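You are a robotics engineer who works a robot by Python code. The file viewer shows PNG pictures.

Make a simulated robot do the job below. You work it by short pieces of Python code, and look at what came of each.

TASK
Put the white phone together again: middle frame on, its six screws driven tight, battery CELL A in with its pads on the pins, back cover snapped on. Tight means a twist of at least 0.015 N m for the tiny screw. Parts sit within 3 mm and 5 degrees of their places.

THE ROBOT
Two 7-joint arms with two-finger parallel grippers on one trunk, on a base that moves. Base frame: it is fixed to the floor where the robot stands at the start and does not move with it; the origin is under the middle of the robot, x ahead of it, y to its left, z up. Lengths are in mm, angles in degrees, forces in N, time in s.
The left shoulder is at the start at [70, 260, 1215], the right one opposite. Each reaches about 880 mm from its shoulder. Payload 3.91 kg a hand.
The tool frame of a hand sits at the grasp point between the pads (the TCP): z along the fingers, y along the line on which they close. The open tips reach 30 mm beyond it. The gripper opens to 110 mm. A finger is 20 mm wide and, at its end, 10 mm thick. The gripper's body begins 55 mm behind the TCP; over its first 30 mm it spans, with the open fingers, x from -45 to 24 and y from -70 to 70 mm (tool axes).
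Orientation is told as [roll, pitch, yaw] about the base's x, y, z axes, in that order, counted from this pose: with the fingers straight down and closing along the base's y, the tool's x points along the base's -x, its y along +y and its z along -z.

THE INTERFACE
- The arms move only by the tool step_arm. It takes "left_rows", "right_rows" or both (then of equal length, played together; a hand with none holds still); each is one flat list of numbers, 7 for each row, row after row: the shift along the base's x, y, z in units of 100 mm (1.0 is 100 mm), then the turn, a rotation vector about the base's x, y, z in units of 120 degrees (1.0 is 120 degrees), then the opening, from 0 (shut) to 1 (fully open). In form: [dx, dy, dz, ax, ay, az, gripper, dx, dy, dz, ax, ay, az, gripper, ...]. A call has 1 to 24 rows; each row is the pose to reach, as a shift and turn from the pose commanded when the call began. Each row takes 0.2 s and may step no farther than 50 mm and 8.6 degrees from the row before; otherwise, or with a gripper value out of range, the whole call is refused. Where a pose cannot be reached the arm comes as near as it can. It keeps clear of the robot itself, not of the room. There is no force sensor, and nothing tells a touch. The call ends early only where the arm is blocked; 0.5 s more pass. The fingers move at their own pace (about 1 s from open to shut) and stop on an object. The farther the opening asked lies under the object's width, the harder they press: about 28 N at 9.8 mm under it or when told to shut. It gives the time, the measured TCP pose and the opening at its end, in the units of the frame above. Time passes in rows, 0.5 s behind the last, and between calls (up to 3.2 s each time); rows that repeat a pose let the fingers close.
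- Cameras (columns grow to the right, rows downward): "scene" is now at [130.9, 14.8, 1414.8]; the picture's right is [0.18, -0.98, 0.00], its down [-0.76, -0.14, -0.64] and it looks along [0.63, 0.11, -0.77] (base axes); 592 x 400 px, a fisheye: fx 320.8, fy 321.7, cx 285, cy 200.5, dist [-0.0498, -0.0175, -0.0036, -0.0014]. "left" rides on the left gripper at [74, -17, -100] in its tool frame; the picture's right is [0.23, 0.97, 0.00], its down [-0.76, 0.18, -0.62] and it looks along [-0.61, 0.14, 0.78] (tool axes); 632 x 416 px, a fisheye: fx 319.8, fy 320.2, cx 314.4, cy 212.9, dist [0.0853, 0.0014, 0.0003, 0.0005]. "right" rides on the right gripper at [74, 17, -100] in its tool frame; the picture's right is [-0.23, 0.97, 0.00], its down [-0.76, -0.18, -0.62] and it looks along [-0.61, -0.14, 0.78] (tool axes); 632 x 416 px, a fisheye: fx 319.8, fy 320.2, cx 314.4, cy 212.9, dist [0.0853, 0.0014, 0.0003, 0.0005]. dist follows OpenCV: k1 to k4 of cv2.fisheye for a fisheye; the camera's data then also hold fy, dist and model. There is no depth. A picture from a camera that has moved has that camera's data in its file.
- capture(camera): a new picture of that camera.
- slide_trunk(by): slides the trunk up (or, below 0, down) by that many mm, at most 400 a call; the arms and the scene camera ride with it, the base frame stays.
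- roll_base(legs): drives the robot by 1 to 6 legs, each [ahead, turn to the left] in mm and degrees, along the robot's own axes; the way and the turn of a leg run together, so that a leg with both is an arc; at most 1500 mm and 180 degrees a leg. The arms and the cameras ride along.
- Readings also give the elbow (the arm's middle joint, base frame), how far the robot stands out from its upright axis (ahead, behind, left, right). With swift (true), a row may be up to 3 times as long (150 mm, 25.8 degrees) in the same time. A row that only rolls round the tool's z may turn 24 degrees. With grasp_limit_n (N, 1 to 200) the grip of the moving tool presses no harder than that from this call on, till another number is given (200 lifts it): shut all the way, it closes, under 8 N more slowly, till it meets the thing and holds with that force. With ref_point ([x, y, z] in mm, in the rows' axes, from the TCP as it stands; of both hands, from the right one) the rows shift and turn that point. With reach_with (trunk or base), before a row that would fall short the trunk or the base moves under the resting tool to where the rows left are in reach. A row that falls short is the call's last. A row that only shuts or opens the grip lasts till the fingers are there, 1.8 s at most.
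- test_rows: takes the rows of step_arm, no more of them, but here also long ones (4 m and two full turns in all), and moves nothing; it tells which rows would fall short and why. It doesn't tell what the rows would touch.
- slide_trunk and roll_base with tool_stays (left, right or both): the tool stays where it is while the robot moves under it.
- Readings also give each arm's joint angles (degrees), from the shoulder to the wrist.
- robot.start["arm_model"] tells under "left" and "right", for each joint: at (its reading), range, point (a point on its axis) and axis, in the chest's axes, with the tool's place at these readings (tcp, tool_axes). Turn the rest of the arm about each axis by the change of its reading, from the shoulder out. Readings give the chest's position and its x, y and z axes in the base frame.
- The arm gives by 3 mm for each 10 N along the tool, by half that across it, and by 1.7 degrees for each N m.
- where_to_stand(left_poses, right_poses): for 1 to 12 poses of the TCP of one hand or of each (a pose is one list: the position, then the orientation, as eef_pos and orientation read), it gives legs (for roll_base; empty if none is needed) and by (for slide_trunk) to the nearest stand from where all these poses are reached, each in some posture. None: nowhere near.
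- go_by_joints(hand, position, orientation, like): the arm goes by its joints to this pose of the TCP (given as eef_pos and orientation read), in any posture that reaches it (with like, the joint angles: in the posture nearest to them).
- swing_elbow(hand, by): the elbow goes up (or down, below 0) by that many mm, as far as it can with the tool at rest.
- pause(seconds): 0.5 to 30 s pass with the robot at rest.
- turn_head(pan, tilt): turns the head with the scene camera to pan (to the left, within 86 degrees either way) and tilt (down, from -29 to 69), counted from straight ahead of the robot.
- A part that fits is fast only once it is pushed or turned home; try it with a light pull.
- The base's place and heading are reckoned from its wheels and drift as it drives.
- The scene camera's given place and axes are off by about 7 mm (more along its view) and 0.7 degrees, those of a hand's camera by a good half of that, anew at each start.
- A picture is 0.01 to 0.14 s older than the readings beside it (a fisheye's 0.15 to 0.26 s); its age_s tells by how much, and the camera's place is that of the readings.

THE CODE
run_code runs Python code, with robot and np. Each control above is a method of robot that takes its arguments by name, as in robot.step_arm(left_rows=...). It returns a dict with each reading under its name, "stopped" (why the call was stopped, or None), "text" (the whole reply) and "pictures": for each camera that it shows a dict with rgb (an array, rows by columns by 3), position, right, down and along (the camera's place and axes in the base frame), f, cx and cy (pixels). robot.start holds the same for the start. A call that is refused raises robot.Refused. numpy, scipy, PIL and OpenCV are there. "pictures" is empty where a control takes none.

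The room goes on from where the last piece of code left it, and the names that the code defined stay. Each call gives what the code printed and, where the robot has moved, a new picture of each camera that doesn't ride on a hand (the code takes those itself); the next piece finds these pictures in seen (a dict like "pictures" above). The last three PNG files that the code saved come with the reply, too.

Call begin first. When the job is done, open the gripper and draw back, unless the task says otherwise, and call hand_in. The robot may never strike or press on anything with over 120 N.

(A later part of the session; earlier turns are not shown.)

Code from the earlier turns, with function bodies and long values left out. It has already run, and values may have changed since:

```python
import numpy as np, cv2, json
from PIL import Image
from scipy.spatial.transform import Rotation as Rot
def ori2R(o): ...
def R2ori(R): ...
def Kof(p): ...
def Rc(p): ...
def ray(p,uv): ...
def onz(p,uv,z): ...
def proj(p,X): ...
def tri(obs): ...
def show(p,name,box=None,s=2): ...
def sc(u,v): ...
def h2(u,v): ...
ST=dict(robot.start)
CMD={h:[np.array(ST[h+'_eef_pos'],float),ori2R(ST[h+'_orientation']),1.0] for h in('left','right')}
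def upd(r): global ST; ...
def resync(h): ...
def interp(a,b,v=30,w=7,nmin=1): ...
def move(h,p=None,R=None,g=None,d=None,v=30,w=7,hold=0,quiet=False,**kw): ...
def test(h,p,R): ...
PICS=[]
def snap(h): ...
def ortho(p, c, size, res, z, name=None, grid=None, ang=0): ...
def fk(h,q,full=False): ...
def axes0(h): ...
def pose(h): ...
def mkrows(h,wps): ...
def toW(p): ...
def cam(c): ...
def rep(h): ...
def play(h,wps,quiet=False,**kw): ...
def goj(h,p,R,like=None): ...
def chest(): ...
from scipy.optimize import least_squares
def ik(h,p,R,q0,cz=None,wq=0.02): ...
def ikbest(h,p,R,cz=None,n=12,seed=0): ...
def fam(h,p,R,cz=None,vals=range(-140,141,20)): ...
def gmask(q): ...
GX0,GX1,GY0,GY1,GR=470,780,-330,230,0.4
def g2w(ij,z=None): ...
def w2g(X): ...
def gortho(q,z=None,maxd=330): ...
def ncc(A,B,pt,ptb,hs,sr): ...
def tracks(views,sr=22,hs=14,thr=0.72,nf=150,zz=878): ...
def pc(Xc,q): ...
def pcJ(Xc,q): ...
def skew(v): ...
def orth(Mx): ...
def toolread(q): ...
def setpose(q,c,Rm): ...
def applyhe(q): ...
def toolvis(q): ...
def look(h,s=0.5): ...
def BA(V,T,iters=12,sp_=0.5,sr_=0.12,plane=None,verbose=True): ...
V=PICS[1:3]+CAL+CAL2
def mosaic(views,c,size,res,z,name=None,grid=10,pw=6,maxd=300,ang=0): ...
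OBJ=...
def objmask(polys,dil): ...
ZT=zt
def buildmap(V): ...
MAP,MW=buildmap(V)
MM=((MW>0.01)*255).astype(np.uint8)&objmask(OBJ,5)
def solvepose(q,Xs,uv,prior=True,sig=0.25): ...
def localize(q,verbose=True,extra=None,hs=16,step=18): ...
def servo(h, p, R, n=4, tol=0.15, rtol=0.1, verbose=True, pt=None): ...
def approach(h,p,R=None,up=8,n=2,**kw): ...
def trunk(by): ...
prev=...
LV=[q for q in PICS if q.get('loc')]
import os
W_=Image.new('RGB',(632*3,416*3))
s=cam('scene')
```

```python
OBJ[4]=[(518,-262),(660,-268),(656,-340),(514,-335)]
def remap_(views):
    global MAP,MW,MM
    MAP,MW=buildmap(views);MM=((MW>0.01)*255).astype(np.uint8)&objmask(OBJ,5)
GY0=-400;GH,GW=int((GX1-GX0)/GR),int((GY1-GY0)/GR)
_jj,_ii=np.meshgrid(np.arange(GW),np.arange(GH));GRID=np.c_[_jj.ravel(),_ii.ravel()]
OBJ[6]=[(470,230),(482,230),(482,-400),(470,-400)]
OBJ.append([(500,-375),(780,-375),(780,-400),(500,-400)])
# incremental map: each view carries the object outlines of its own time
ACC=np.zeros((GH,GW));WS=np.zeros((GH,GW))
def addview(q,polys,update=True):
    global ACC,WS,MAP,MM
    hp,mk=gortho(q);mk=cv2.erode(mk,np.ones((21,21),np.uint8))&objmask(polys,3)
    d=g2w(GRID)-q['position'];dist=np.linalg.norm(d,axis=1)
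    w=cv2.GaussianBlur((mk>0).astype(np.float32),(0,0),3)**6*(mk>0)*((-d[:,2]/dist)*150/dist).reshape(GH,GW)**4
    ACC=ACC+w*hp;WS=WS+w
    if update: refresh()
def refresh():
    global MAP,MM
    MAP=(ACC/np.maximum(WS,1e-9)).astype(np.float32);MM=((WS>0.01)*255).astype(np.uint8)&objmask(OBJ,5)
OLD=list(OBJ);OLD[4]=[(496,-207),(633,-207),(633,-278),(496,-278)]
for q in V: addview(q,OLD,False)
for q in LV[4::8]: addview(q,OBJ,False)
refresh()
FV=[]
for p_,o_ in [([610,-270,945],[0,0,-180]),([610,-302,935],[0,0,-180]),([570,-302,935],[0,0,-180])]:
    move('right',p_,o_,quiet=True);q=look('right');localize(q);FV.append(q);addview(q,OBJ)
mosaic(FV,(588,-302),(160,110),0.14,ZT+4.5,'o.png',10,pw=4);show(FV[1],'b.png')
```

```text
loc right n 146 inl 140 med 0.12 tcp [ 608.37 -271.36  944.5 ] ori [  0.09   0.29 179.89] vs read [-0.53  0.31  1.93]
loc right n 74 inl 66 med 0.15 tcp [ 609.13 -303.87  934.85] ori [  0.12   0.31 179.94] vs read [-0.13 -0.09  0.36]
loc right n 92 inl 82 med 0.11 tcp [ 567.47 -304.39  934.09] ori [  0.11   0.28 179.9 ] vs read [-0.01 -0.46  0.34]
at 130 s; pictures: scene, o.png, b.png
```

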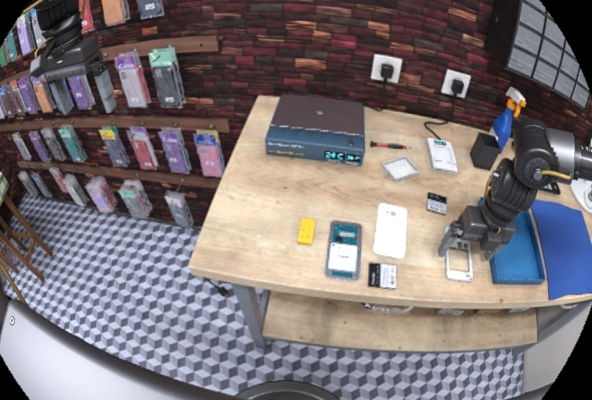

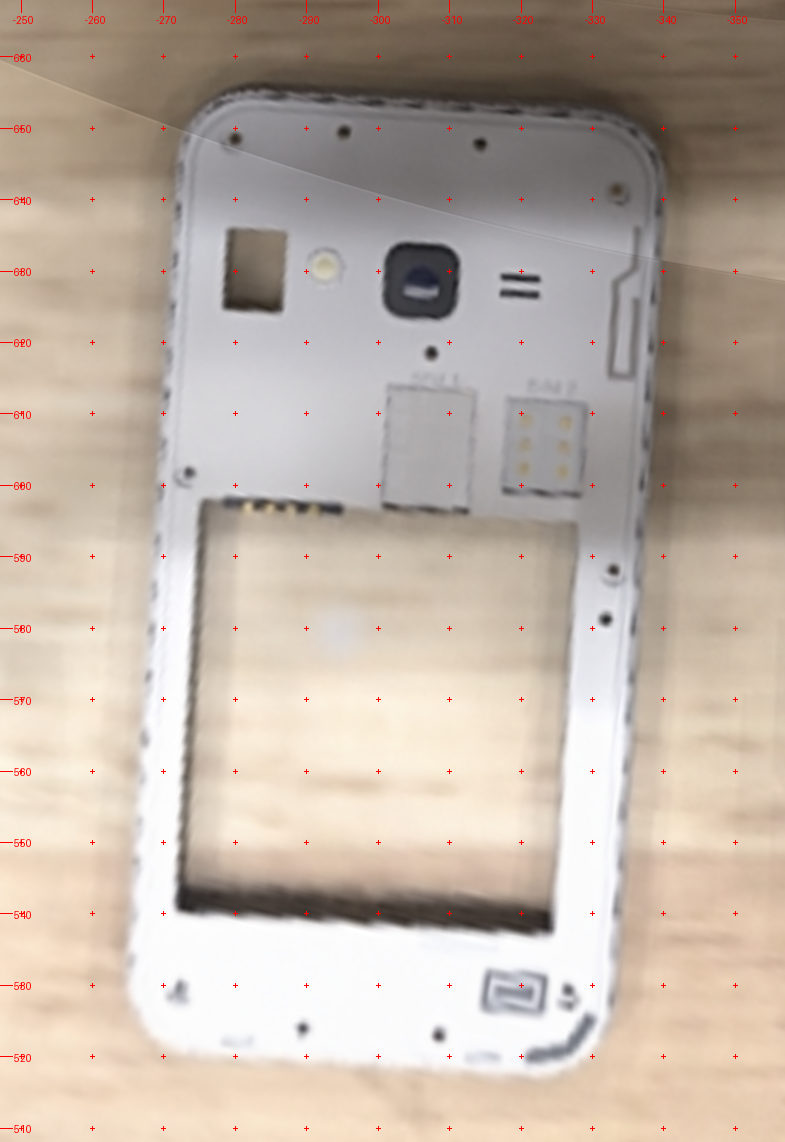

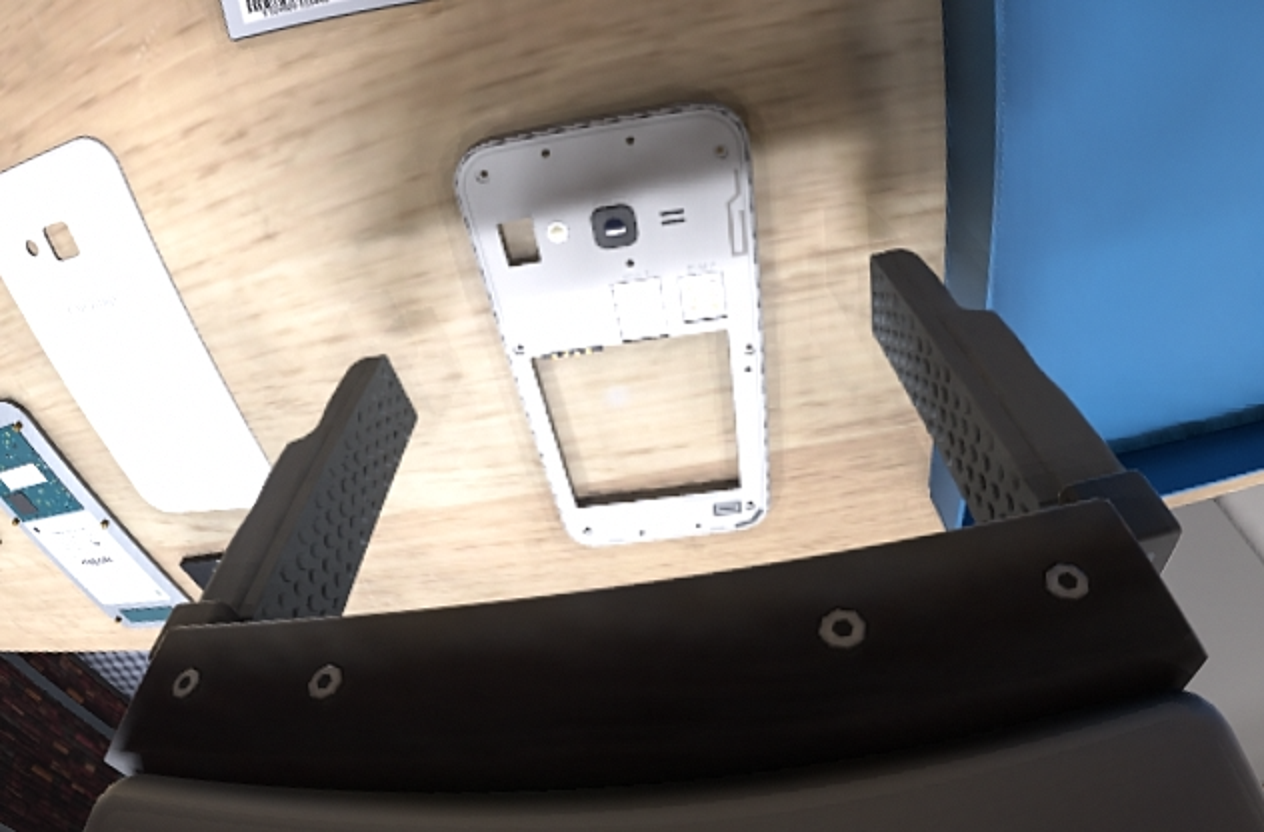

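```python
BOSS=np.array([(60.4,26.5),(56.2,-27.3),(13.4,30.0),(3.1,-29.9),(-59.1,27.1),(-56.1,-27.1)])
def rigid2(A,B):
    a=A-A.mean(0);b=B-B.mean(0);th=np.arctan2((a[:,0]*b[:,1]-a[:,1]*b[:,0]).sum(),(a*b).sum())
    R=np.array([[np.cos(th),-np.sin(th)],[np.sin(th),np.cos(th)]]);t=B.mean(0)-R@A.mean(0)
    return t,np.degrees(th),B-(A@R.T+t)
F=np.array([(648.2,-279.7),(640.9,-333.4),(601.3,-273.1),(587.6,-332.9),(528.8,-272.0),(528.2,-326.6)])
fc,fa,res=rigid2(BOSS,F);print(fc,fa,res)
def Rz(a): return Rot.from_euler('z',a,degrees=True).as_matrix()
gp=np.r_[fc,0]+Rz(fa)@[5,0,0]
move('right',[gp[0],gp[1],925],[0,0,180+fa],g=84/110,hold=3)
q=servo('right',[gp[0],gp[1],ZT+30+5],[0,0,180+fa],n=3,tol=.4,rtol=.15)
for i in range(5):
    move('right',d=[0,0,-1.5],quiet=True);q=look('right');print(round(CMD['right'][0][2],1),end=' ');o=localize(q)
show(q,'a.png')
```

```text
[ 586.195 -302.658] -3.3750560912274286 [[ 0.149  0.06 ]
 [ 0.209 -0.181]
 [-0.038  0.399]
 [ 0.07  -0.211]
 [ 0.007  0.126]
 [-0.397 -0.192]]
right t 131.0 pos [ 589.2 -304.6  924.9] ori [  0.1   0.4 176.3] w 84.0 err [-2.02 -1.68 -0.1 ] [-0.12 -0.39 -0.33] J [107.1, 38.9, -125.3, 110.1, -62.8, 4.1, -18.3]
 servo 0 [ 1.83  2.34 -8.3 ] [0.2  0.31 0.27]
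 servo 1 [-0.18 -0.29 -0.38] [ 0.19 -0.19 -0.24]
 servo 2 [-0.24 -0.42  0.75] [-0.36  0.2   0.24]
 servo 3 [ 0.44 -0.26 -0.19] [ 0.25 -0.21 -0.2 ]
915.6 loc right n 70 inl 64 med 0.13 tcp [ 590.93 -302.6   914.28] ori [  0.19  -0.19 176.85] vs read [ 0.45 -0.08  0.84]
914.1 loc right n 70 inl 62 med 0.12 tcp [ 591.06 -302.55  913.09] ori [  0.19  -0.19 176.83] vs read [-0.35 -0.81  0.63]
912.6 loc right n 67 inl 61 med 0.11 tcp [ 591.23 -302.13  911.99] ori [  0.27  -0.15 176.84] vs read [ 0.17 -1.21  0.36]
911.1 loc right n 68 inl 62 med 0.13 tcp [ 591.56 -302.38  910.51] ori [  0.1   -0.12 176.83] vs read [-0.54 -0.22  0.67]
909.6 loc right n 67 inl 60 med 0.12 tcp [ 591.59 -302.36  910.36] ori [ -0.    -0.03 176.88] vs read [-0.43 -0.25  0.57]
at 139 s; pictures: scene, a.png
```

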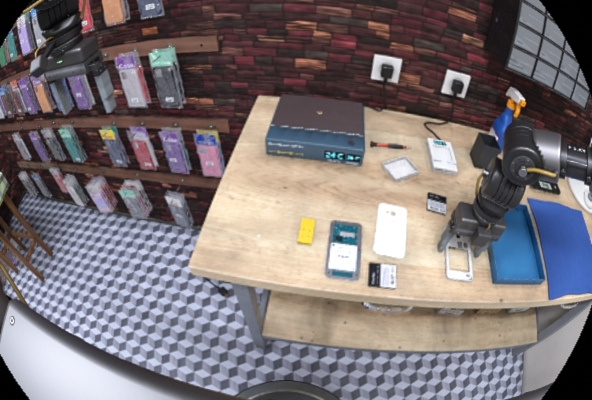

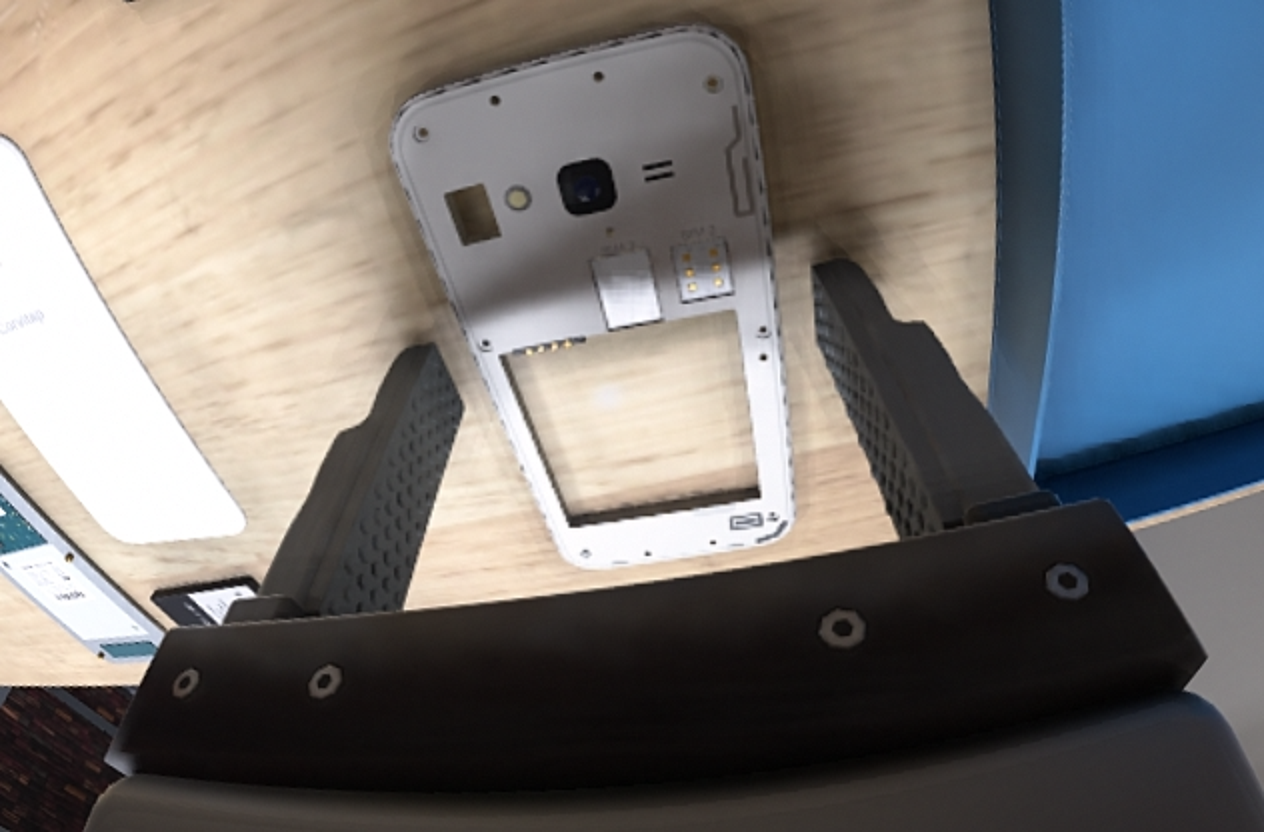

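```python
def oimg(q,P,Rm,ext,res,z,hpf=True):
    # picture of q on the plane z of an object with pose P,Rm ; ext=(u0,u1,v0,v1); up=+u, left=+v
    H=int((ext[1]-ext[0])/res);W=int((ext[3]-ext[2])/res)
    ii,jj=np.mgrid[0:H,0:W]
    Xo=np.c_[(ext[1]-ii*res).ravel(),(ext[3]-jj*res).ravel(),np.full(H*W,z)]
    Xg=P+Xo@Rm.T;uv=proj(q,Xg).astype(np.float32);mx,my=uv[:,0].reshape(H,W),uv[:,1].reshape(H,W)
    mk=cv2.remap(gmask(q),mx,my,cv2.INTER_NEAREST,borderValue=0)
    im=cv2.remap(q['rgb'],mx,my,cv2.INTER_CUBIC)
    if not hpf: return im,mk
    lg=np.log(cv2.cvtColor(im,cv2.COLOR_RGB2GRAY).astype(np.float32)+20)
    return cv2.GaussianBlur(lg,(0,0),.35/res)-cv2.GaussianBlur(lg,(0,0),2.4/res),mk
class Tpl:
    def __init__(s,views,P,Rm,ext,z,pts,res=.25):
        s.ext,s.z,s.res,s.pts=ext,z,res,np.array(pts,float);acc=0;ws=0
        for q in views:
            hp,mk=oimg(q,P,Rm,ext,res,z);w=cv2.GaussianBlur((mk>0).astype(np.float32),(0,0),4)**6*(mk>0)
            acc=acc+hp*w;ws=ws+w
        s.im=(acc/np.maximum(ws,1e-6)).astype(np.float32)
    def px(s,p): return np.array([(s.ext[3]-p[1])/s.res,(s.ext[1]-p[0])/s.res])
    def find(s,q,P,Rm,sr=(16,5),hs=14,full=False,verbose=True,thr=.6):
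        P=np.array(P,float);Rm=Rm.copy()
        for r_ in sr:
            hp,mk=oimg(q,P,Rm,s.ext,s.res,s.z);A=[];B=[]
            for p in s.pts:
                a=np.round(s.px(p))
                if mk[int(a[1]),int(a[0])]==0: continue
                m=ncc(s.im,hp,a,a,hs,r_)
                if m and m[1]>thr:
                    A.append((s.ext[1]-a[1]*s.res,s.ext[3]-a[0]*s.res,s.z));B.append((s.ext[1]-m[0][1]*s.res,s.ext[3]-m[0][0]*s.res,s.z))
            if len(A)<3: print('template lost',len(A));return None
            A=np.array(A);uv=proj(q,P+np.array(B)@Rm.T)
            def mk_(x):
                if full: return P+x[:3],Rot.from_rotvec(x[3:],degrees=True).as_matrix()@Rm
                return P+[x[0],x[1],0],Rz(x[2])@Rm
            def f(x):
                a,b=mk_(x);return (proj(q,a+A@b.T)-uv).ravel()
            so=least_squares(f,np.zeros(6 if full else 3),loss='cauchy',f_scale=.3);P,Rm=mk_(so.x)
        e=np.linalg.norm(so.fun.reshape(-1,2),axis=1)
        if verbose: print('obj n',len(A),'med %.2f'%np.median(e),'P',np.round(P,2),'ang',np.round(Rot.from_matrix(Rm).as_euler('xyz',degrees=True),2))
        return P,Rm
FP=np.r_[fc,ZT];FR=Rz(fa)
def loc2(P,Rm,Xw): return ((np.c_[np.array(Xw,float),np.zeros(len(Xw))]-P)@Rm)[:,:2]
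fpts=loc2(FP,FR,[(649.5,-295.2),(647.7,-314.3),(618.5,-307.4),(581.2,-331.8),(523.9,-289.4),(523,-308.5),(629.5,-317),(627,-322.5),(630.6,-292.6),(636,-279),(635.5,-287),(633,-301.5),(633,-311),(624,-301.5),(624,-310),(615,-334),(628,-334),(529,-316),(528.5,-322.5),(606,-320.5),(605.5,-326),(613.5,-301.5),(613,-313.5),(612,-318),(597,-280),(596.5,-293)])
TF=Tpl([FV[1],FV[2],q],FP,FR,(-76,76,-44,44),4.5,np.r_[fpts,BOSS])
TF.find(q,FP,FR)
move('right',d=[0,0,2.4],quiet=True);q=look('right');o=localize(q)
```

```text
obj n 32 med 0.15 P [ 586.19 -302.67  880.43] ang [ 0.    0.   -3.33]
loc right n 66 inl 59 med 0.11 tcp [ 591.23 -302.28  910.63] ori [  0.2   -0.18 176.83] vs read [ 0.17 -1.07  0.58]
at 141 s; pictures: scene
```

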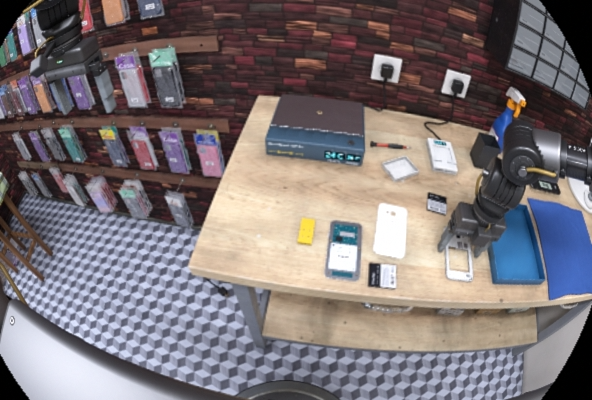

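```python
def grip(h,g,n=None,rows=1):
    kw={} if n is None else {'grasp_limit_n':n}
    a=CMD[h];return play(h,[(a[0],a[1],g)]*rows,**kw)
grip('right',0,15,rows=3)
q=look('right');o=localize(q);f=TF.find(q,FP,FR)
move('right',d=[0,0,15],v=8);q2=look('right');o2=localize(q2)
f2=TF.find(q2,o2[0]+o2[1]@o[1].T@(f[0]-o[0]),o2[1]@o[1].T@f[1],full=True)
for oo,ff in((o,f),(o2,f2)): print('in tool',oo[1].T@(ff[0]-oo[0]),Rot.from_matrix((oo[1]@ori2R([0,0,180]).T).T@ff[1]).as_euler('xyz',degrees=True))
show(q2,'a.png')
```

```text
right t 142.2 pos [ 592.7 -301.2  909.7] ori [  0.2  -0.3 176.7] w 69.0 err [ 0.09  0.16 -2.28] [-0.21 -0.01 -0.2 ] J [105.1, 37.9, -125.3, 108.4, -62.1, 3.7, -19.4]
loc right n 67 inl 64 med 0.11 tcp [ 591.67 -302.18  910.64] ori [  0.18  -0.21 176.87] vs read [ 0.15 -1.1   0.61]
obj n 27 med 0.19 P [ 586.24 -302.36  880.43] ang [ 0.    0.   -3.25]
right t 143.5 pos [ 591.1 -301.7  925.5] ori [  0.2  -0.2 176.7] w 69.0 err [-1.45 -0.35 -1.48] [-0.21 -0.11 -0.2 ] J [108.0, 38.0, -126.1, 109.6, -62.4, 5.6, -18.6]
loc right n 76 inl 65 med 0.10 tcp [ 591.34 -302.37  925.36] ori [  0.14  -0.25 176.87] vs read [ 0.16 -0.85 -0.13]
obj n 26 med 0.23 P [ 586.02 -302.53  895.47] ang [ 0.07 -0.06 -3.25]
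in tool [-5.303  0.378 30.228] [ 0.179 -0.207 -0.119]
in tool [-5.172  0.382 29.911] [ 0.211 -0.302 -0.116]
at 144 s; pictures: scene, a.png
```

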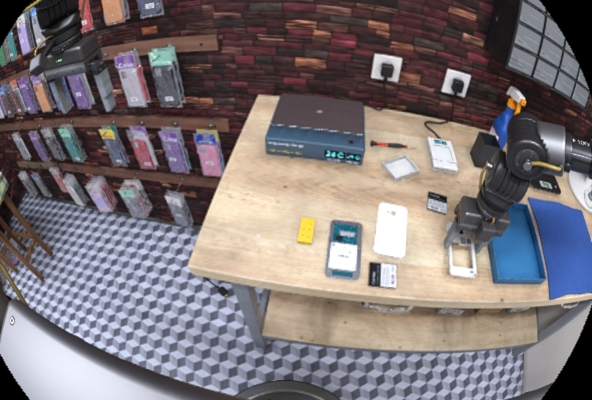

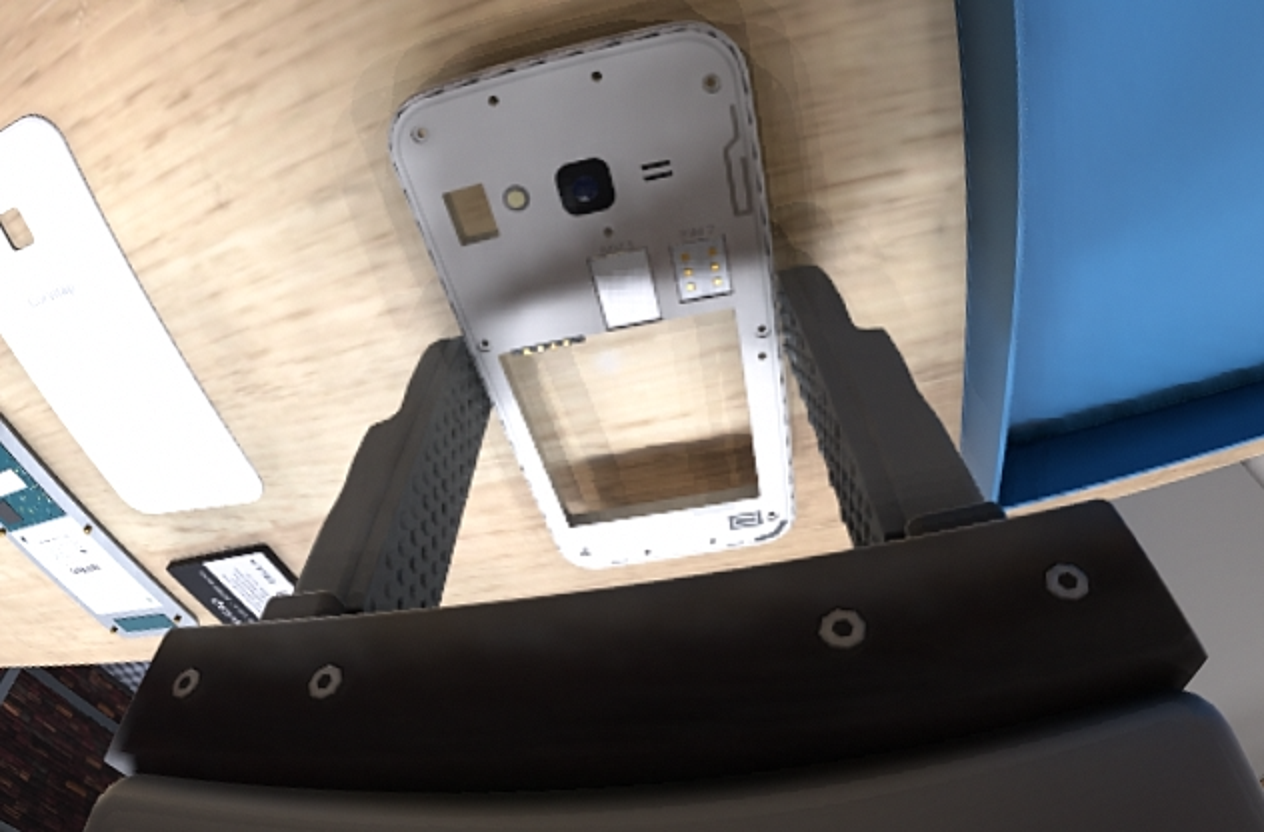

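```python
FIN=(np.array([-5.25,0.38,30.1]),o[1].T@f[1])
BP=np.array([565.0,-43.6,ZT]);BR=np.eye(3)
bp=loc2(BP,BR,[(622,-32),(619.5,-59.5),(616.5,-55.5),(606,-28.5),(606,-38),(602.5,-63),(586,-43.5),(583.5,-47.5),(590.5,-49.5),(588,-61),(592.5,-23.5),(592.5,-37.5),(581,-23.5),(581,-37.5),(571,-21),(604.5,-31.5),(604.5,-61),(595,-31.5),(595,-61),(622.5,-18),(622.5,-67),(577,-18),(577,-67),(512.5,-23.5),(512.5,-63),(503,-23.5),(503,-63),(558,-54),(547,-35),(547,-50),(613,-22)])
TB=Tpl([V[i] for i in (10,12,13,18)],BP,BR,(-76,76,-44,44),3.4,np.r_[bp,BOSS])
for i in (10,12,13,18,20,21): TB.find(V[i],BP,BR)
move('right',[590,-300,950],v=15)
move('right',[575,-130,960],[0,0,180],v=25)
q=look('right');localize(q);b=TB.find(q,BP,BR);show(q,'a.png')
```

```text
obj n 37 med 0.11 P [564.99 -43.59 880.43] ang [ 0.  0. -0.]
obj n 30 med 0.21 P [564.99 -43.68 880.43] ang [ 0.    0.   -0.04]
obj n 34 med 0.16 P [565.01 -43.56 880.43] ang [0.   0.   0.02]
obj n 33 med 0.08 P [565.   -43.6  880.43] ang [0.   0.   0.02]
obj n 28 med 0.33 P [564.87 -43.57 880.43] ang [ 0.    0.   -0.07]
obj n 30 med 0.28 P [565.1  -43.54 880.43] ang [0.   0.   0.12]
right t 144.7 pos [ 587.1 -299.7  949. ] ori [  0.2  -0.3 176.7] w 69.0 err [-2.88  0.34 -1.  ] [-0.21 -0.01 -0.2 ] J [110.8, 38.5, -125.0, 111.5, -64.4, 7.6, -17.3]
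right t 146.8 pos [ 572.7 -132.2  957.8] ori [ -0.2   0.2 179.5] w 69.0 err [-2.35 -2.15 -2.2 ] [ 0.2 -0.2 -0.5] J [107.3, 16.4, -116.6, 111.0, -64.1, 7.9, 2.9]
loc right n 254 inl 239 med 0.09 tcp [ 573.11 -129.85  957.51] ori [ -0.01   0.17 179.52] vs read [-0.59  0.07 -0.22]
obj n 19 med 0.33 P [564.79 -43.47 880.43] ang [0. 0. 0.]
at 147 s; pictures: scene, a.png
```

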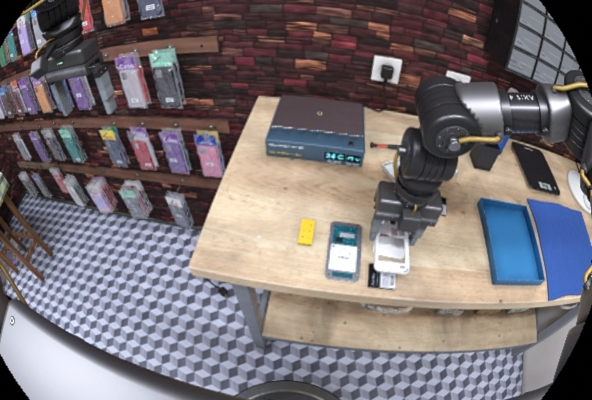

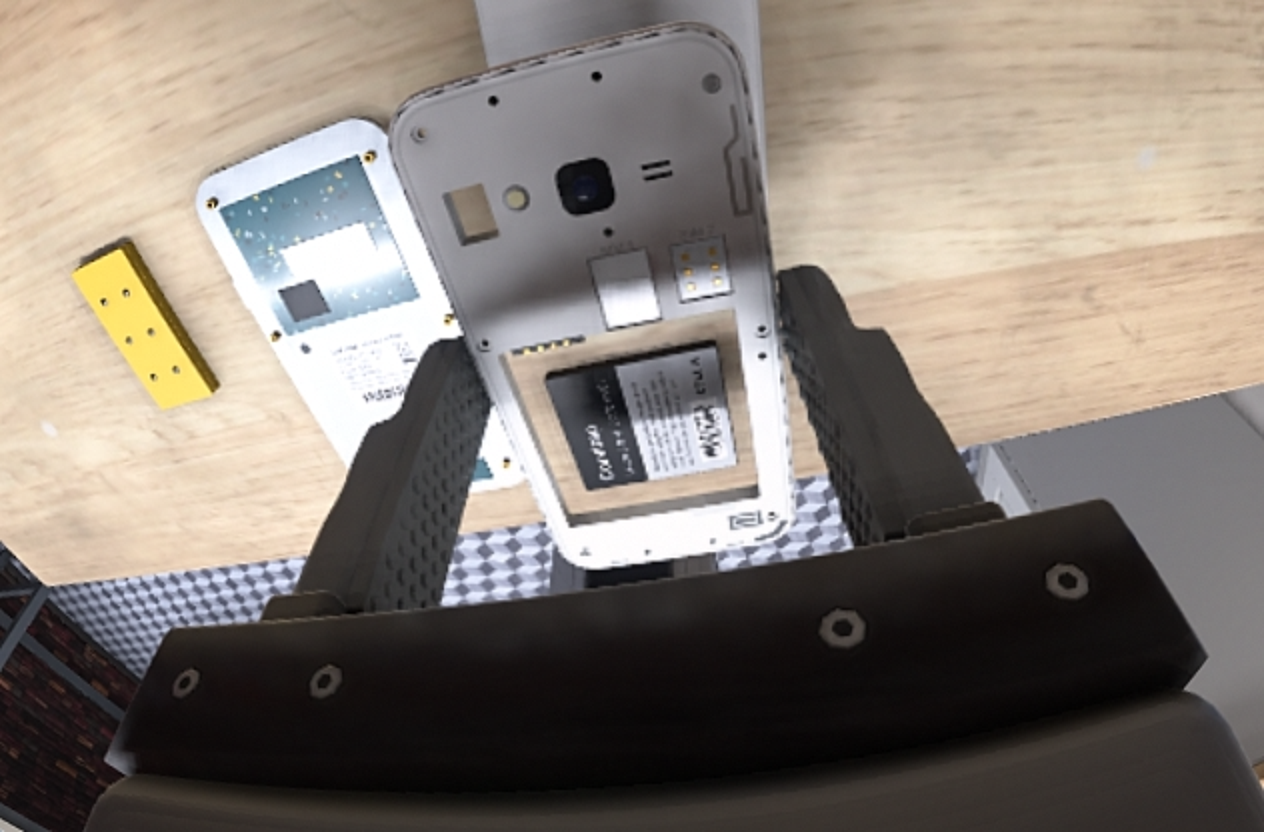

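```python
def servo(h,p,R,n=4,tol=0.3,rtol=0.15,verbose=True,pt=None,rg=0.5,ztol=None):
    R=ori2R(R) if np.ndim(R)==1 else R;p=np.array(p,float);pt=np.zeros(3) if pt is None else pt
    for i in range(n+1):
        q=look(h);o=localize(q,verbose=False)
        if o is None: return q
        er=Rot.from_matrix(R@o[1].T).as_rotvec(degrees=True);e=p+R@pt-(o[0]+o[1]@pt)
        if verbose: print(' servo',i,np.round(e,2),np.round(er,2))
        if (np.abs(e[:2]).max()<tol and abs(e[2])<(ztol or 2*tol) and np.abs(er).max()<rtol) or i==n: break
        dr=np.where(np.abs(er)>.6,er,np.where(np.abs(er)>rtol*.7,er*rg,0));dR=Rot.from_rotvec(dr,degrees=True).as_matrix()
        pn=CMD[h][0]+e*(1 if np.linalg.norm(e)>1 else .7)-(dR-np.eye(3))@(o[1]@pt);Rn=dR@CMD[h][1]
        if np.linalg.norm(e)<1.5: approach(h,pn,Rn,up=1.5,n=1)
        else: move(h,pn,Rn,quiet=True)
    return q
def toolfor(P,Rm,IN):
    R=Rm@IN[1].T;return np.array(P,float)-R@IN[0],R
def objof(q,IN):
    p,R=toolvis(q);return p+R@IN[0],R@IN[1]
def eul(R): return np.round(Rot.from_matrix(R).as_euler('xyz',degrees=True),2)
tp,tR=toolfor(BP+[0,0,3+4],BR,FIN);print(tp,R2ori(tR))
move('right',tp+[1.5,1.5,20],tR,v=20)
move('right',tp+[1.5,1.5,3],tR,v=8)
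q=servo('right',tp,tR,n=6,pt=FIN[0]);P_,R_=objof(q,FIN);print(P_,eul(R_));TF.find(q,P_,R_,full=True);show(q,'a.png')
```

```text
[570.358 -43.115 917.51 ] [   0.179   -0.208 -179.882]
right t 148.7 pos [569.1 -42.9 935.5] ori [  0.1   0.2 180. ] w 69.0 err [-2.78 -1.3  -2.01] [ 0.08 -0.41 -0.12] J [103.0, 3.5, -114.1, 101.8, -64.8, 8.0, 7.2]
right t 149.8 pos [570.9 -41.2 917.4] ori [   0.1    0.2 -179.9] w 69.0 err [-0.92  0.39 -3.11] [ 0.08 -0.41 -0.02] J [102.5, 2.8, -116.2, 100.9, -62.8, 7.5, 6.9]
 servo 0 [-0.8  -1.89 -0.54] [-0.1   0.26  0.09]
 servo 1 [ 0.7   0.5  -0.15] [-0.1   0.24  0.11]
 servo 2 [ 0.43  0.16 -1.01] [-0.1   0.23  0.1 ]
 servo 3 [ 0.26 -0.18  0.46] [ 0.   -0.31  0.09]
 servo 4 [-0.62  0.54 -0.22] [ 0.   -0.27  0.11]
 servo 5 [-0.07  0.33  0.43] [-0.07  0.21  0.1 ]
 servo 6 [-0.51 -0.21 -0.1 ] [-0.06  0.19  0.09]
[565.508 -43.395 887.531] [ 0.06 -0.19 -0.09]
obj n 25 med 0.19 P [565.48 -43.38 887.52] ang [ 0.01 -0.18 -0.1 ]
at 158 s; pictures: scene, a.png
```

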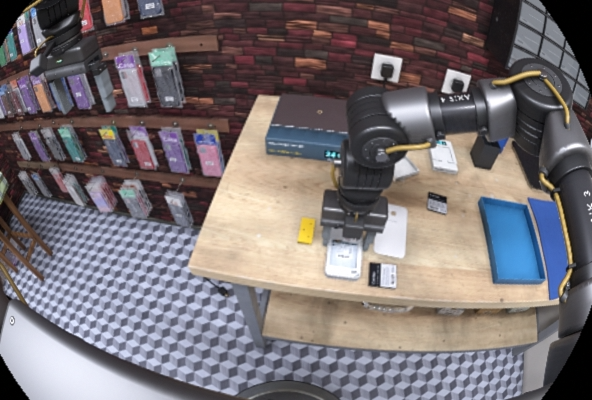

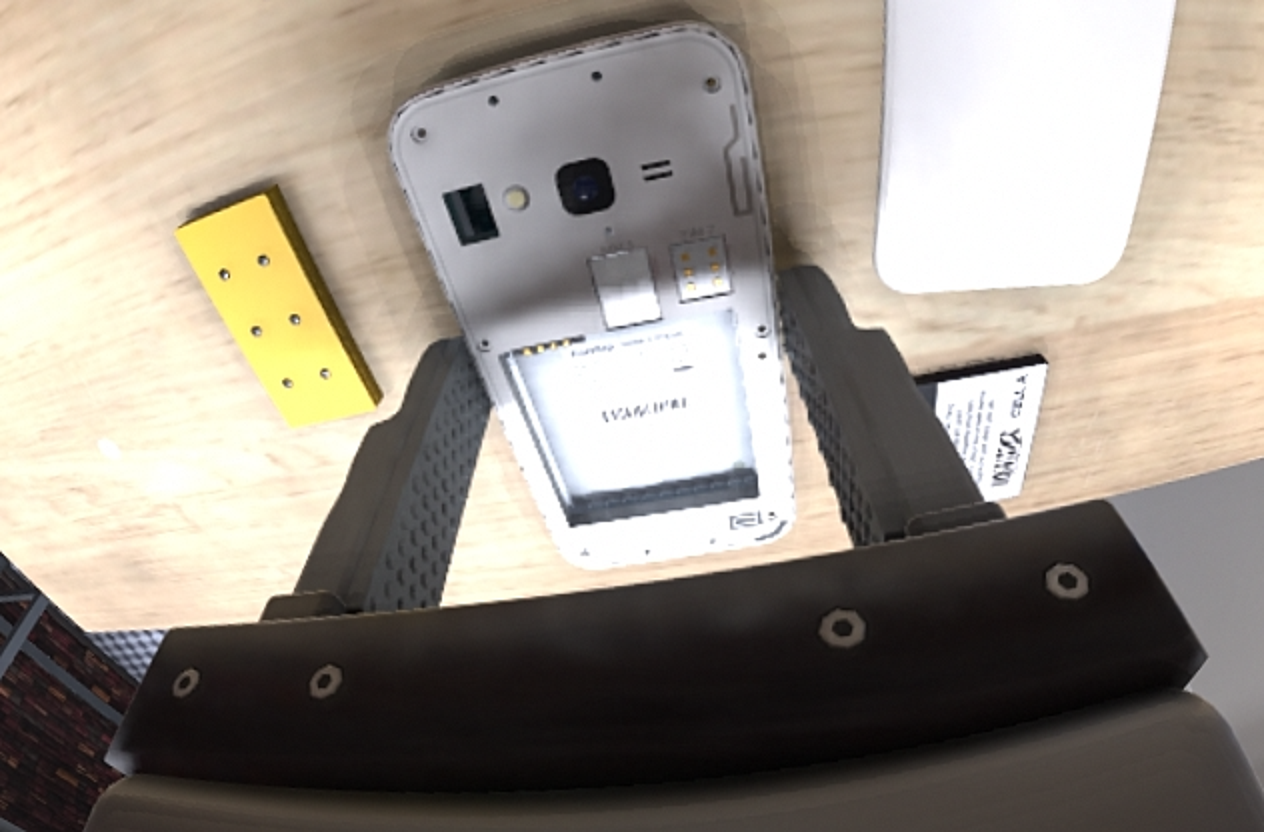

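```python
move('right',d=[-.25,-.1,-2.4],quiet=True);q=look('right');localize(q,False);P_,R_=objof(q,FIN);print(P_-BP,eul(R_))
e=BP-P_
move('right',d=[e[0]*.4,e[1]*.4,-2.2],quiet=True);q=look('right');localize(q);P_,R_=objof(q,FIN);print(P_-BP,eul(R_));TF.find(q,P_,R_,full=True);show(q,'a.png')
```

```text
[0.542 0.308 5.392] [ 0.09 -0.11 -0.09]
loc right n 196 inl 187 med 0.08 tcp [570.59 -42.85 915.85] ori [   0.08    0.1  -179.99] vs read [-0.12  0.4   0.05]
[0.388 0.324 5.311] [ 0.1  -0.3  -0.11]
obj n 26 med 0.16 P [565.35 -43.3  885.77] ang [ 0.02  0.08 -0.07]
at 160 s; pictures: scene, a.png
```

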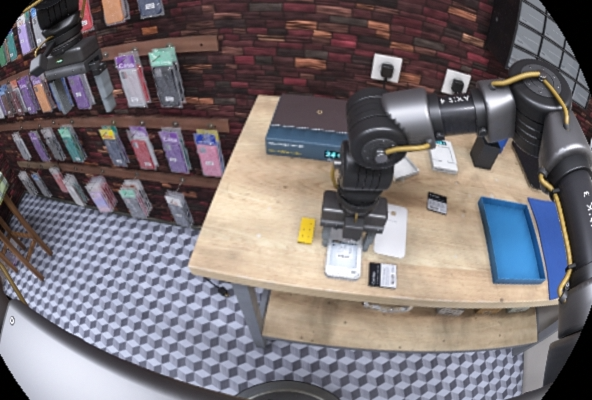

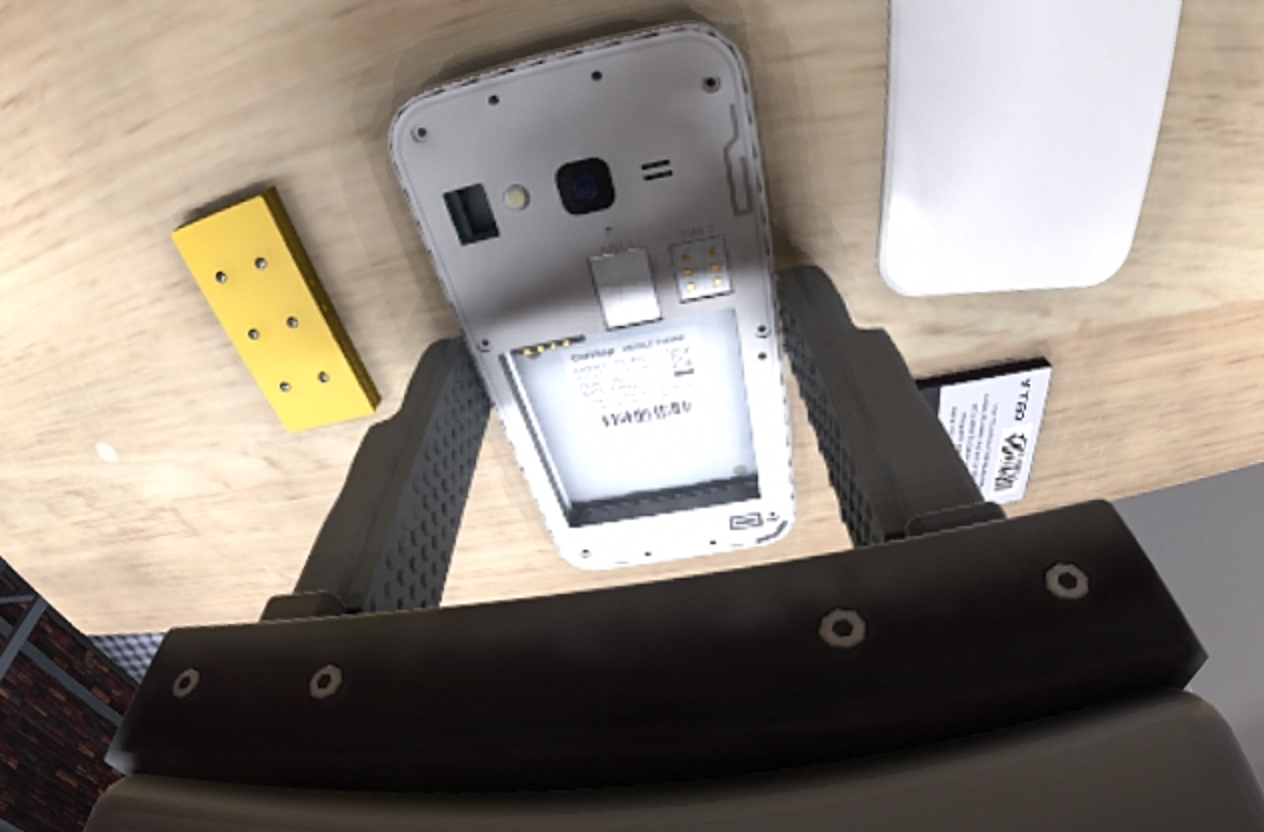

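```python
def crop(q,X,r=20,s=10):
    uv=proj(q,X)[0];Mx=np.array([[1/s,0,uv[0]-r],[0,1/s,uv[1]-r]])
    return cv2.warpAffine(q['rgb'],Mx,(2*r*s,2*r*s),flags=cv2.INTER_CUBIC|cv2.WARP_INVERSE_MAP)
def sheet(ims,nc,name):
    h,w=ims[0].shape[:2];nr=(len(ims)+nc-1)//nc;Z=np.zeros((h*nr,w*nc,3),np.uint8)
    for i,im in enumerate(ims): Z[h*(i//nc):h*(i//nc+1),w*(i%nc):w*(i%nc+1)]=im
    Image.fromarray(Z).save(name)
def mark(im,q,Xc,Xs,r,s,col=(255,0,0)):
    c=proj(q,Xc)[0]
    for u in proj(q,Xs): cv2.circle(im,(int(round((u[0]-c[0]+r)*s)),int(round((u[1]-c[1]+r)*s))),2,col,-1)
    return im
ims=[]
for i,k in [(17,4),(17,5),(17,3),(19,4),(19,2),(19,0),(10,1),(10,5),(4,1),(4,5),(15,1),(15,3)]:
    Xb=BP+[*BOSS[k],3.4];im=crop(V[i],Xb,16,10);mark(im,V[i],Xb,[BP+[*BOSS[k],z] for z in(3,5.3)],16,10);ims.append(im)
sheet(ims,4,'o.png')
show(V[19],'a.png',(220,30,500,200),5)
show(V[15],'b.png',(400,0,620,170),5)
```

```text
at 160 s; pictures: o.png, a.png, b.png
```

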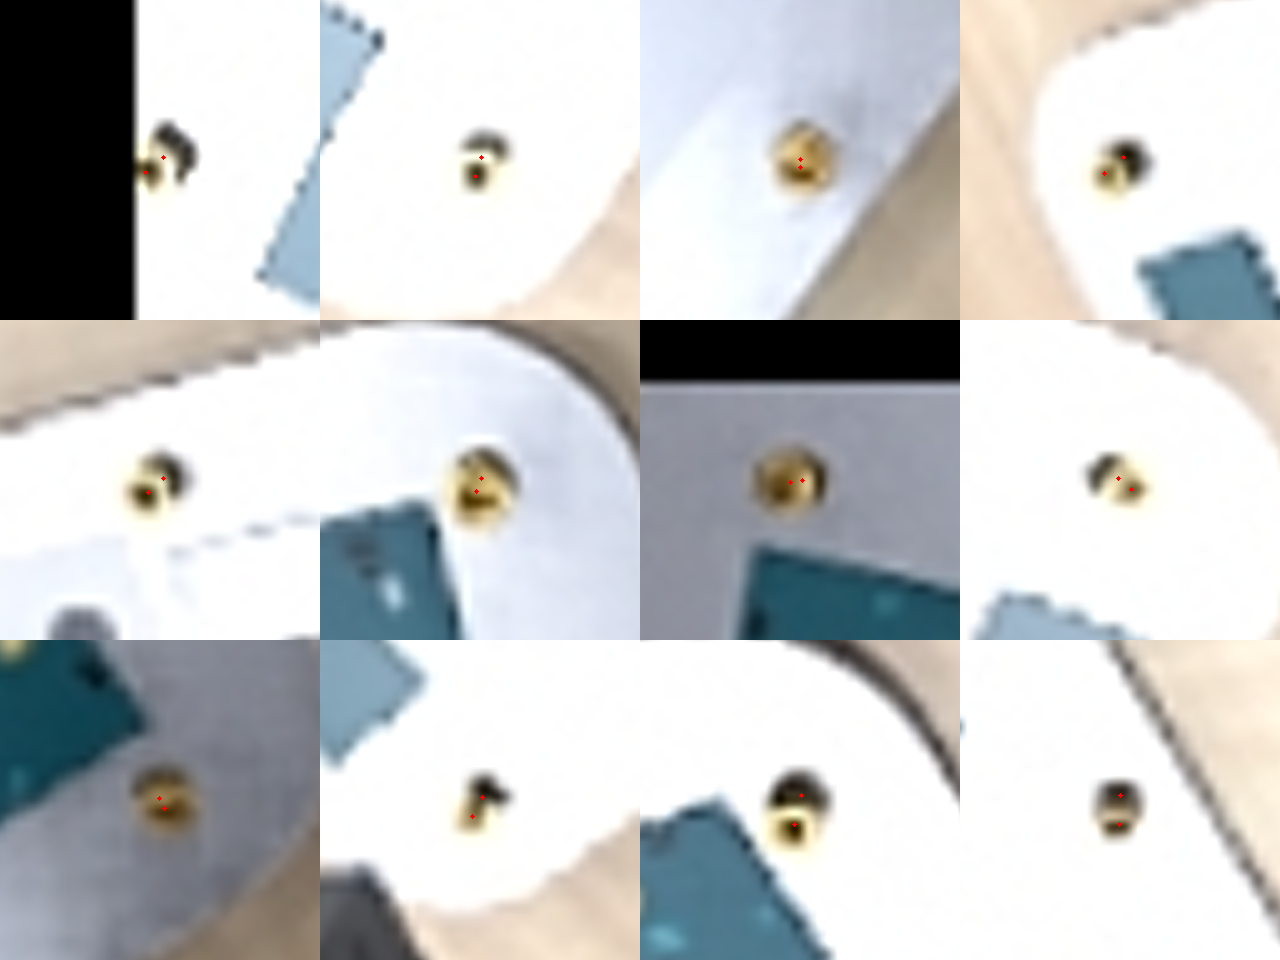

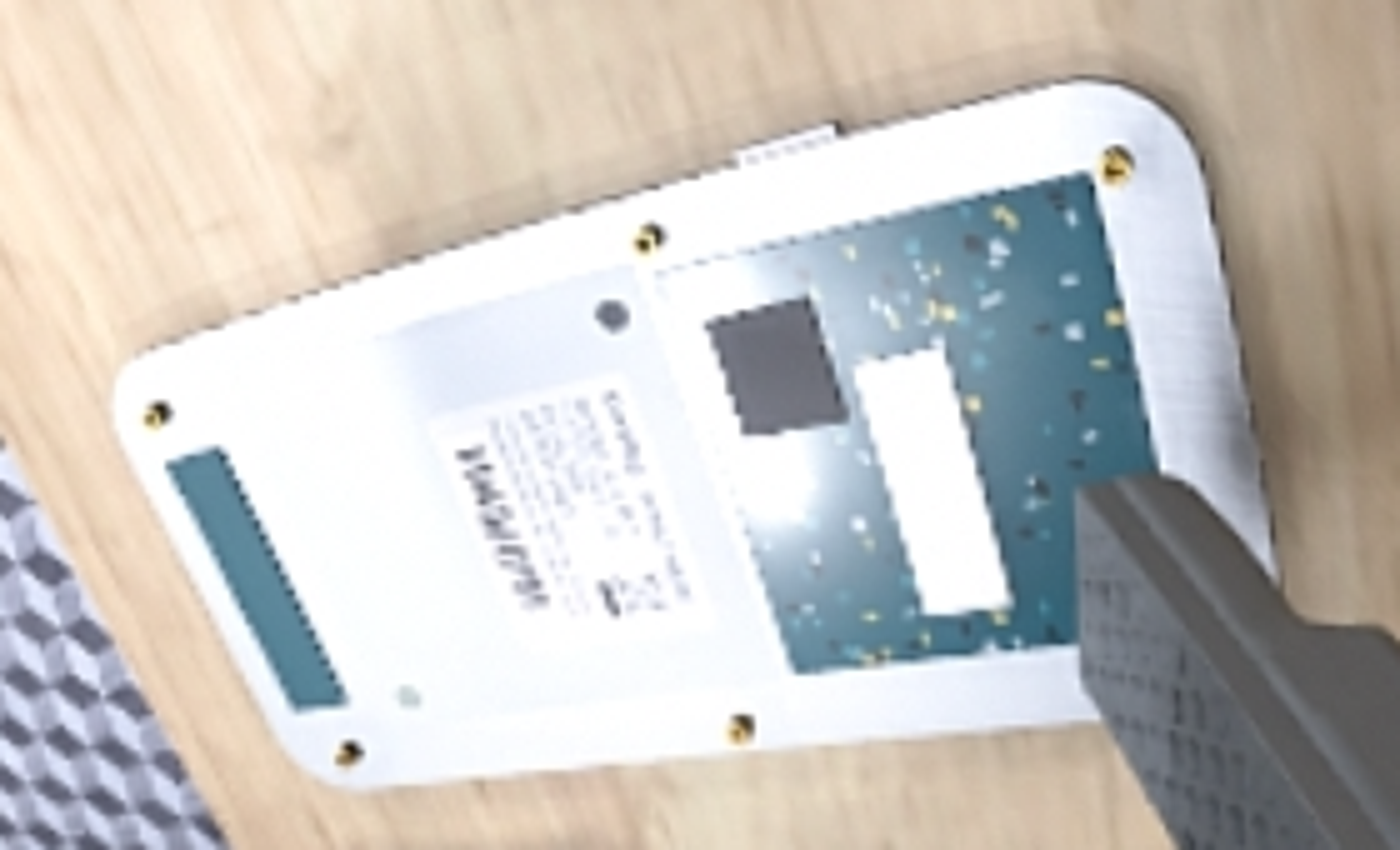

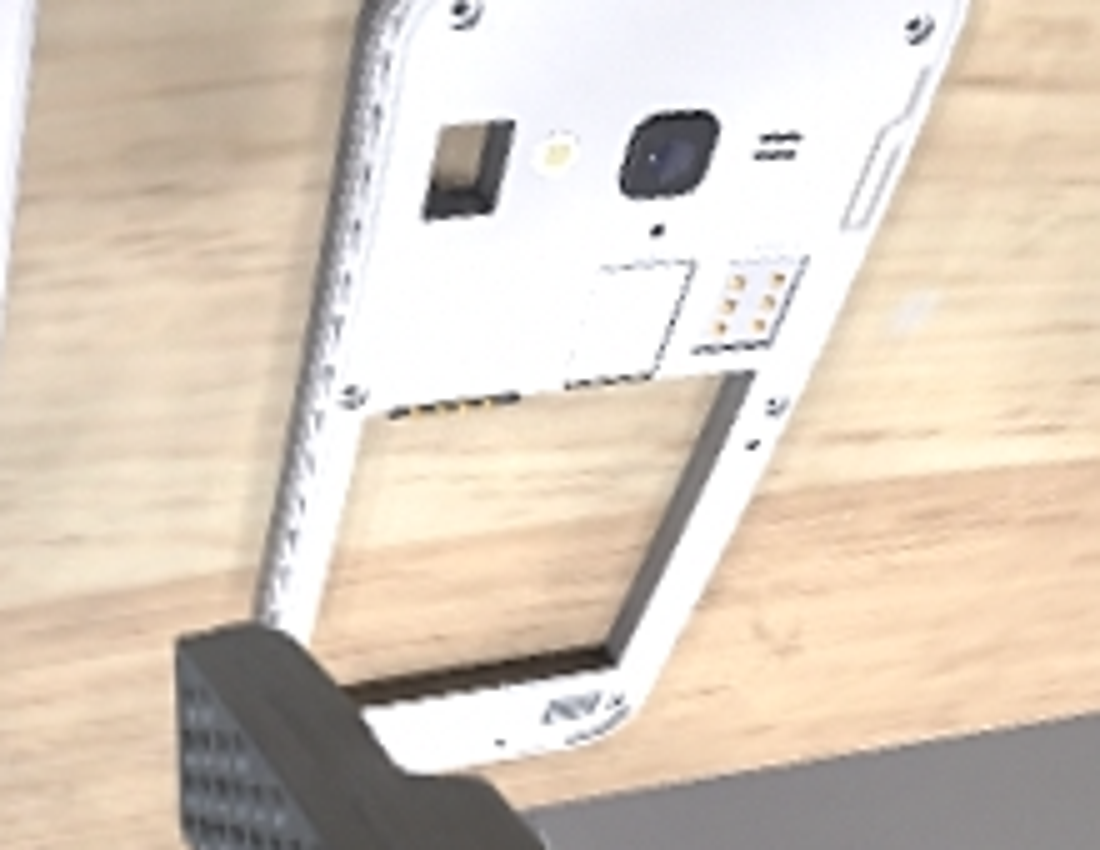

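```python
move('right',d=[0,0,4.2],quiet=True);q=look('right');localize(q);print(objof(q,FIN)[0]-BP)
FP0=np.array([564.7,-243.3,ZT])
fv=[]
for i in (6,7,8,11,12,14,15,16,22,23):
    print(i,end=' ');r_=TF.find(V[i],FP0,np.eye(3),sr=(10,4))
    if r_: fv.append((V[i],r_))
for qq in FV+[q2]: 
    r_=TF.find(qq,FP,FR) if qq is not q2 else f2
    fv.append((qq,r_))
def objcrop(q,P,Rm,c,z,r=4,res=.04):
    im,mk=oimg(q,P,Rm,(c[0]-r,c[0]+r,c[1]-r,c[1]+r),res,z,False)
    if mk.min()==0: return None
    return im
def cross(im):
    im=np.ascontiguousarray(im);h=im.shape[0]//2
    for k in(-2,-1,1,2): cv2.line(im,(h+25*k,h-2),(h+25*k,h+2),(255,0,0));cv2.line(im,(h-2,h+25*k),(h+2,h+25*k),(255,0,0))
    cv2.circle(im,(h,h),1,(255,0,0),-1);return im
ims=[]
for src,z in((fv,4.5),([(v,(BP,BR)) for v in V],5.3)):
  rows=[[],[],[]]
  for k in range(6):
    c=[]
    for qq,(P_,R_) in src:
        im=objcrop(qq,P_,R_,BOSS[k],z)
        if im is not None:
            d=P_+R_@[*BOSS[k],z]-qq['position'];c.append((-d[2]/np.linalg.norm(d)**2,im))
    c.sort(key=lambda t:-t[0])
    rows[0].append(cross(np.mean([x[1] for x in c[:8]],0).astype(np.uint8)));rows[1].append(cross(c[0][1].copy()));rows[2].append(cross(c[1][1].copy()))
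  ims+=rows[0]+rows[1]+rows[2]
sheet(ims,6,'o.png')
```

```text
loc right n 195 inl 183 med 0.08 tcp [569.6  -42.89 916.75] ori [   0.1    -0.01 -179.99] vs read [-0.23 -0.79  0.  ]
[-0.653  0.272  6.217]
6 obj n 19 med 0.20 P [ 564.47 -243.57  880.43] ang [0.   0.   0.16]
7 obj n 23 med 0.18 P [ 564.3  -243.32  880.43] ang [0.   0.   0.09]
8 obj n 22 med 0.14 P [ 564.49 -243.13  880.43] ang [0.   0.   0.13]
11 obj n 10 med 0.11 P [ 564.31 -243.78  880.43] ang [0.   0.   0.29]
12 obj n 6 med 0.24 P [ 564.47 -243.54  880.43] ang [ 0.    0.   -0.15]
14 obj n 5 med 0.26 P [ 564.49 -243.38  880.43] ang [0.   0.   0.44]
15 obj n 21 med 0.27 P [ 564.12 -243.66  880.43] ang [0.   0.   0.08]
16 obj n 25 med 0.26 P [ 564.35 -243.58  880.43] ang [0.   0.   0.09]
22 obj n 8 med 0.13 P [ 564.51 -243.15  880.43] ang [0.   0.   0.12]
23 obj n 26 med 0.21 P [ 564.36 -243.17  880.43] ang [0.   0.   0.06]
obj n 27 med 0.22 P [ 586.12 -302.8   880.43] ang [ 0.    0.   -3.35]
obj n 27 med 0.15 P [ 586.11 -302.65  880.43] ang [ 0.    0.   -3.38]
obj n 26 med 0.15 P [ 586.25 -302.66  880.43] ang [ 0.    0.   -3.39]
Traceback (most recent call last):
  File "code33", line 31, in <module>
    sheet(ims,6,'o.png')
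    ~~~~~^^^^^^^^^^^^^^^
  File "code32", line 7, in sheet
    for i,im in enumerate(ims): Z[h*(i//nc):h*(i//nc+1),w*(i%nc):w*(i%nc+1)]=im
                                ~^^^^^^^^^^^^^^^^^^^^^^^^^^^^^^^^^^^^^^^^^^^
ValueError: could not broadcast input array from shape (199,200,3) into shape (200,200,3)
at 161 s; pictures: scene
```

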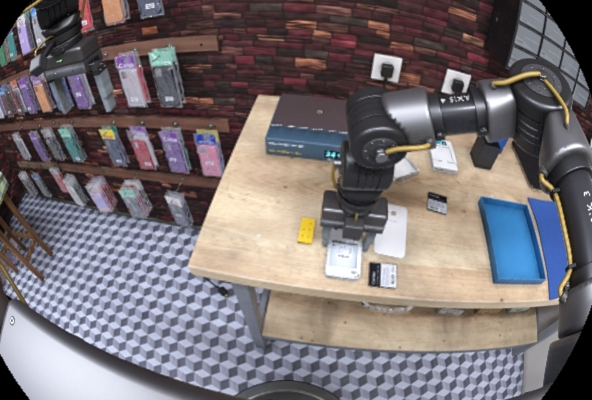

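```python
def sheet(ims,nc,name):
    h=max(i.shape[0] for i in ims);w=max(i.shape[1] for i in ims);nr=(len(ims)+nc-1)//nc;Z=np.zeros((h*nr,w*nc,3),np.uint8)
    for i,im in enumerate(ims): Z[h*(i//nc):h*(i//nc)+im.shape[0],w*(i%nc):w*(i%nc)+im.shape[1]]=im
    Image.fromarray(Z).save(name)
sheet(ims,6,'o.png')
```

```text
at 161 s; pictures: o.png
```

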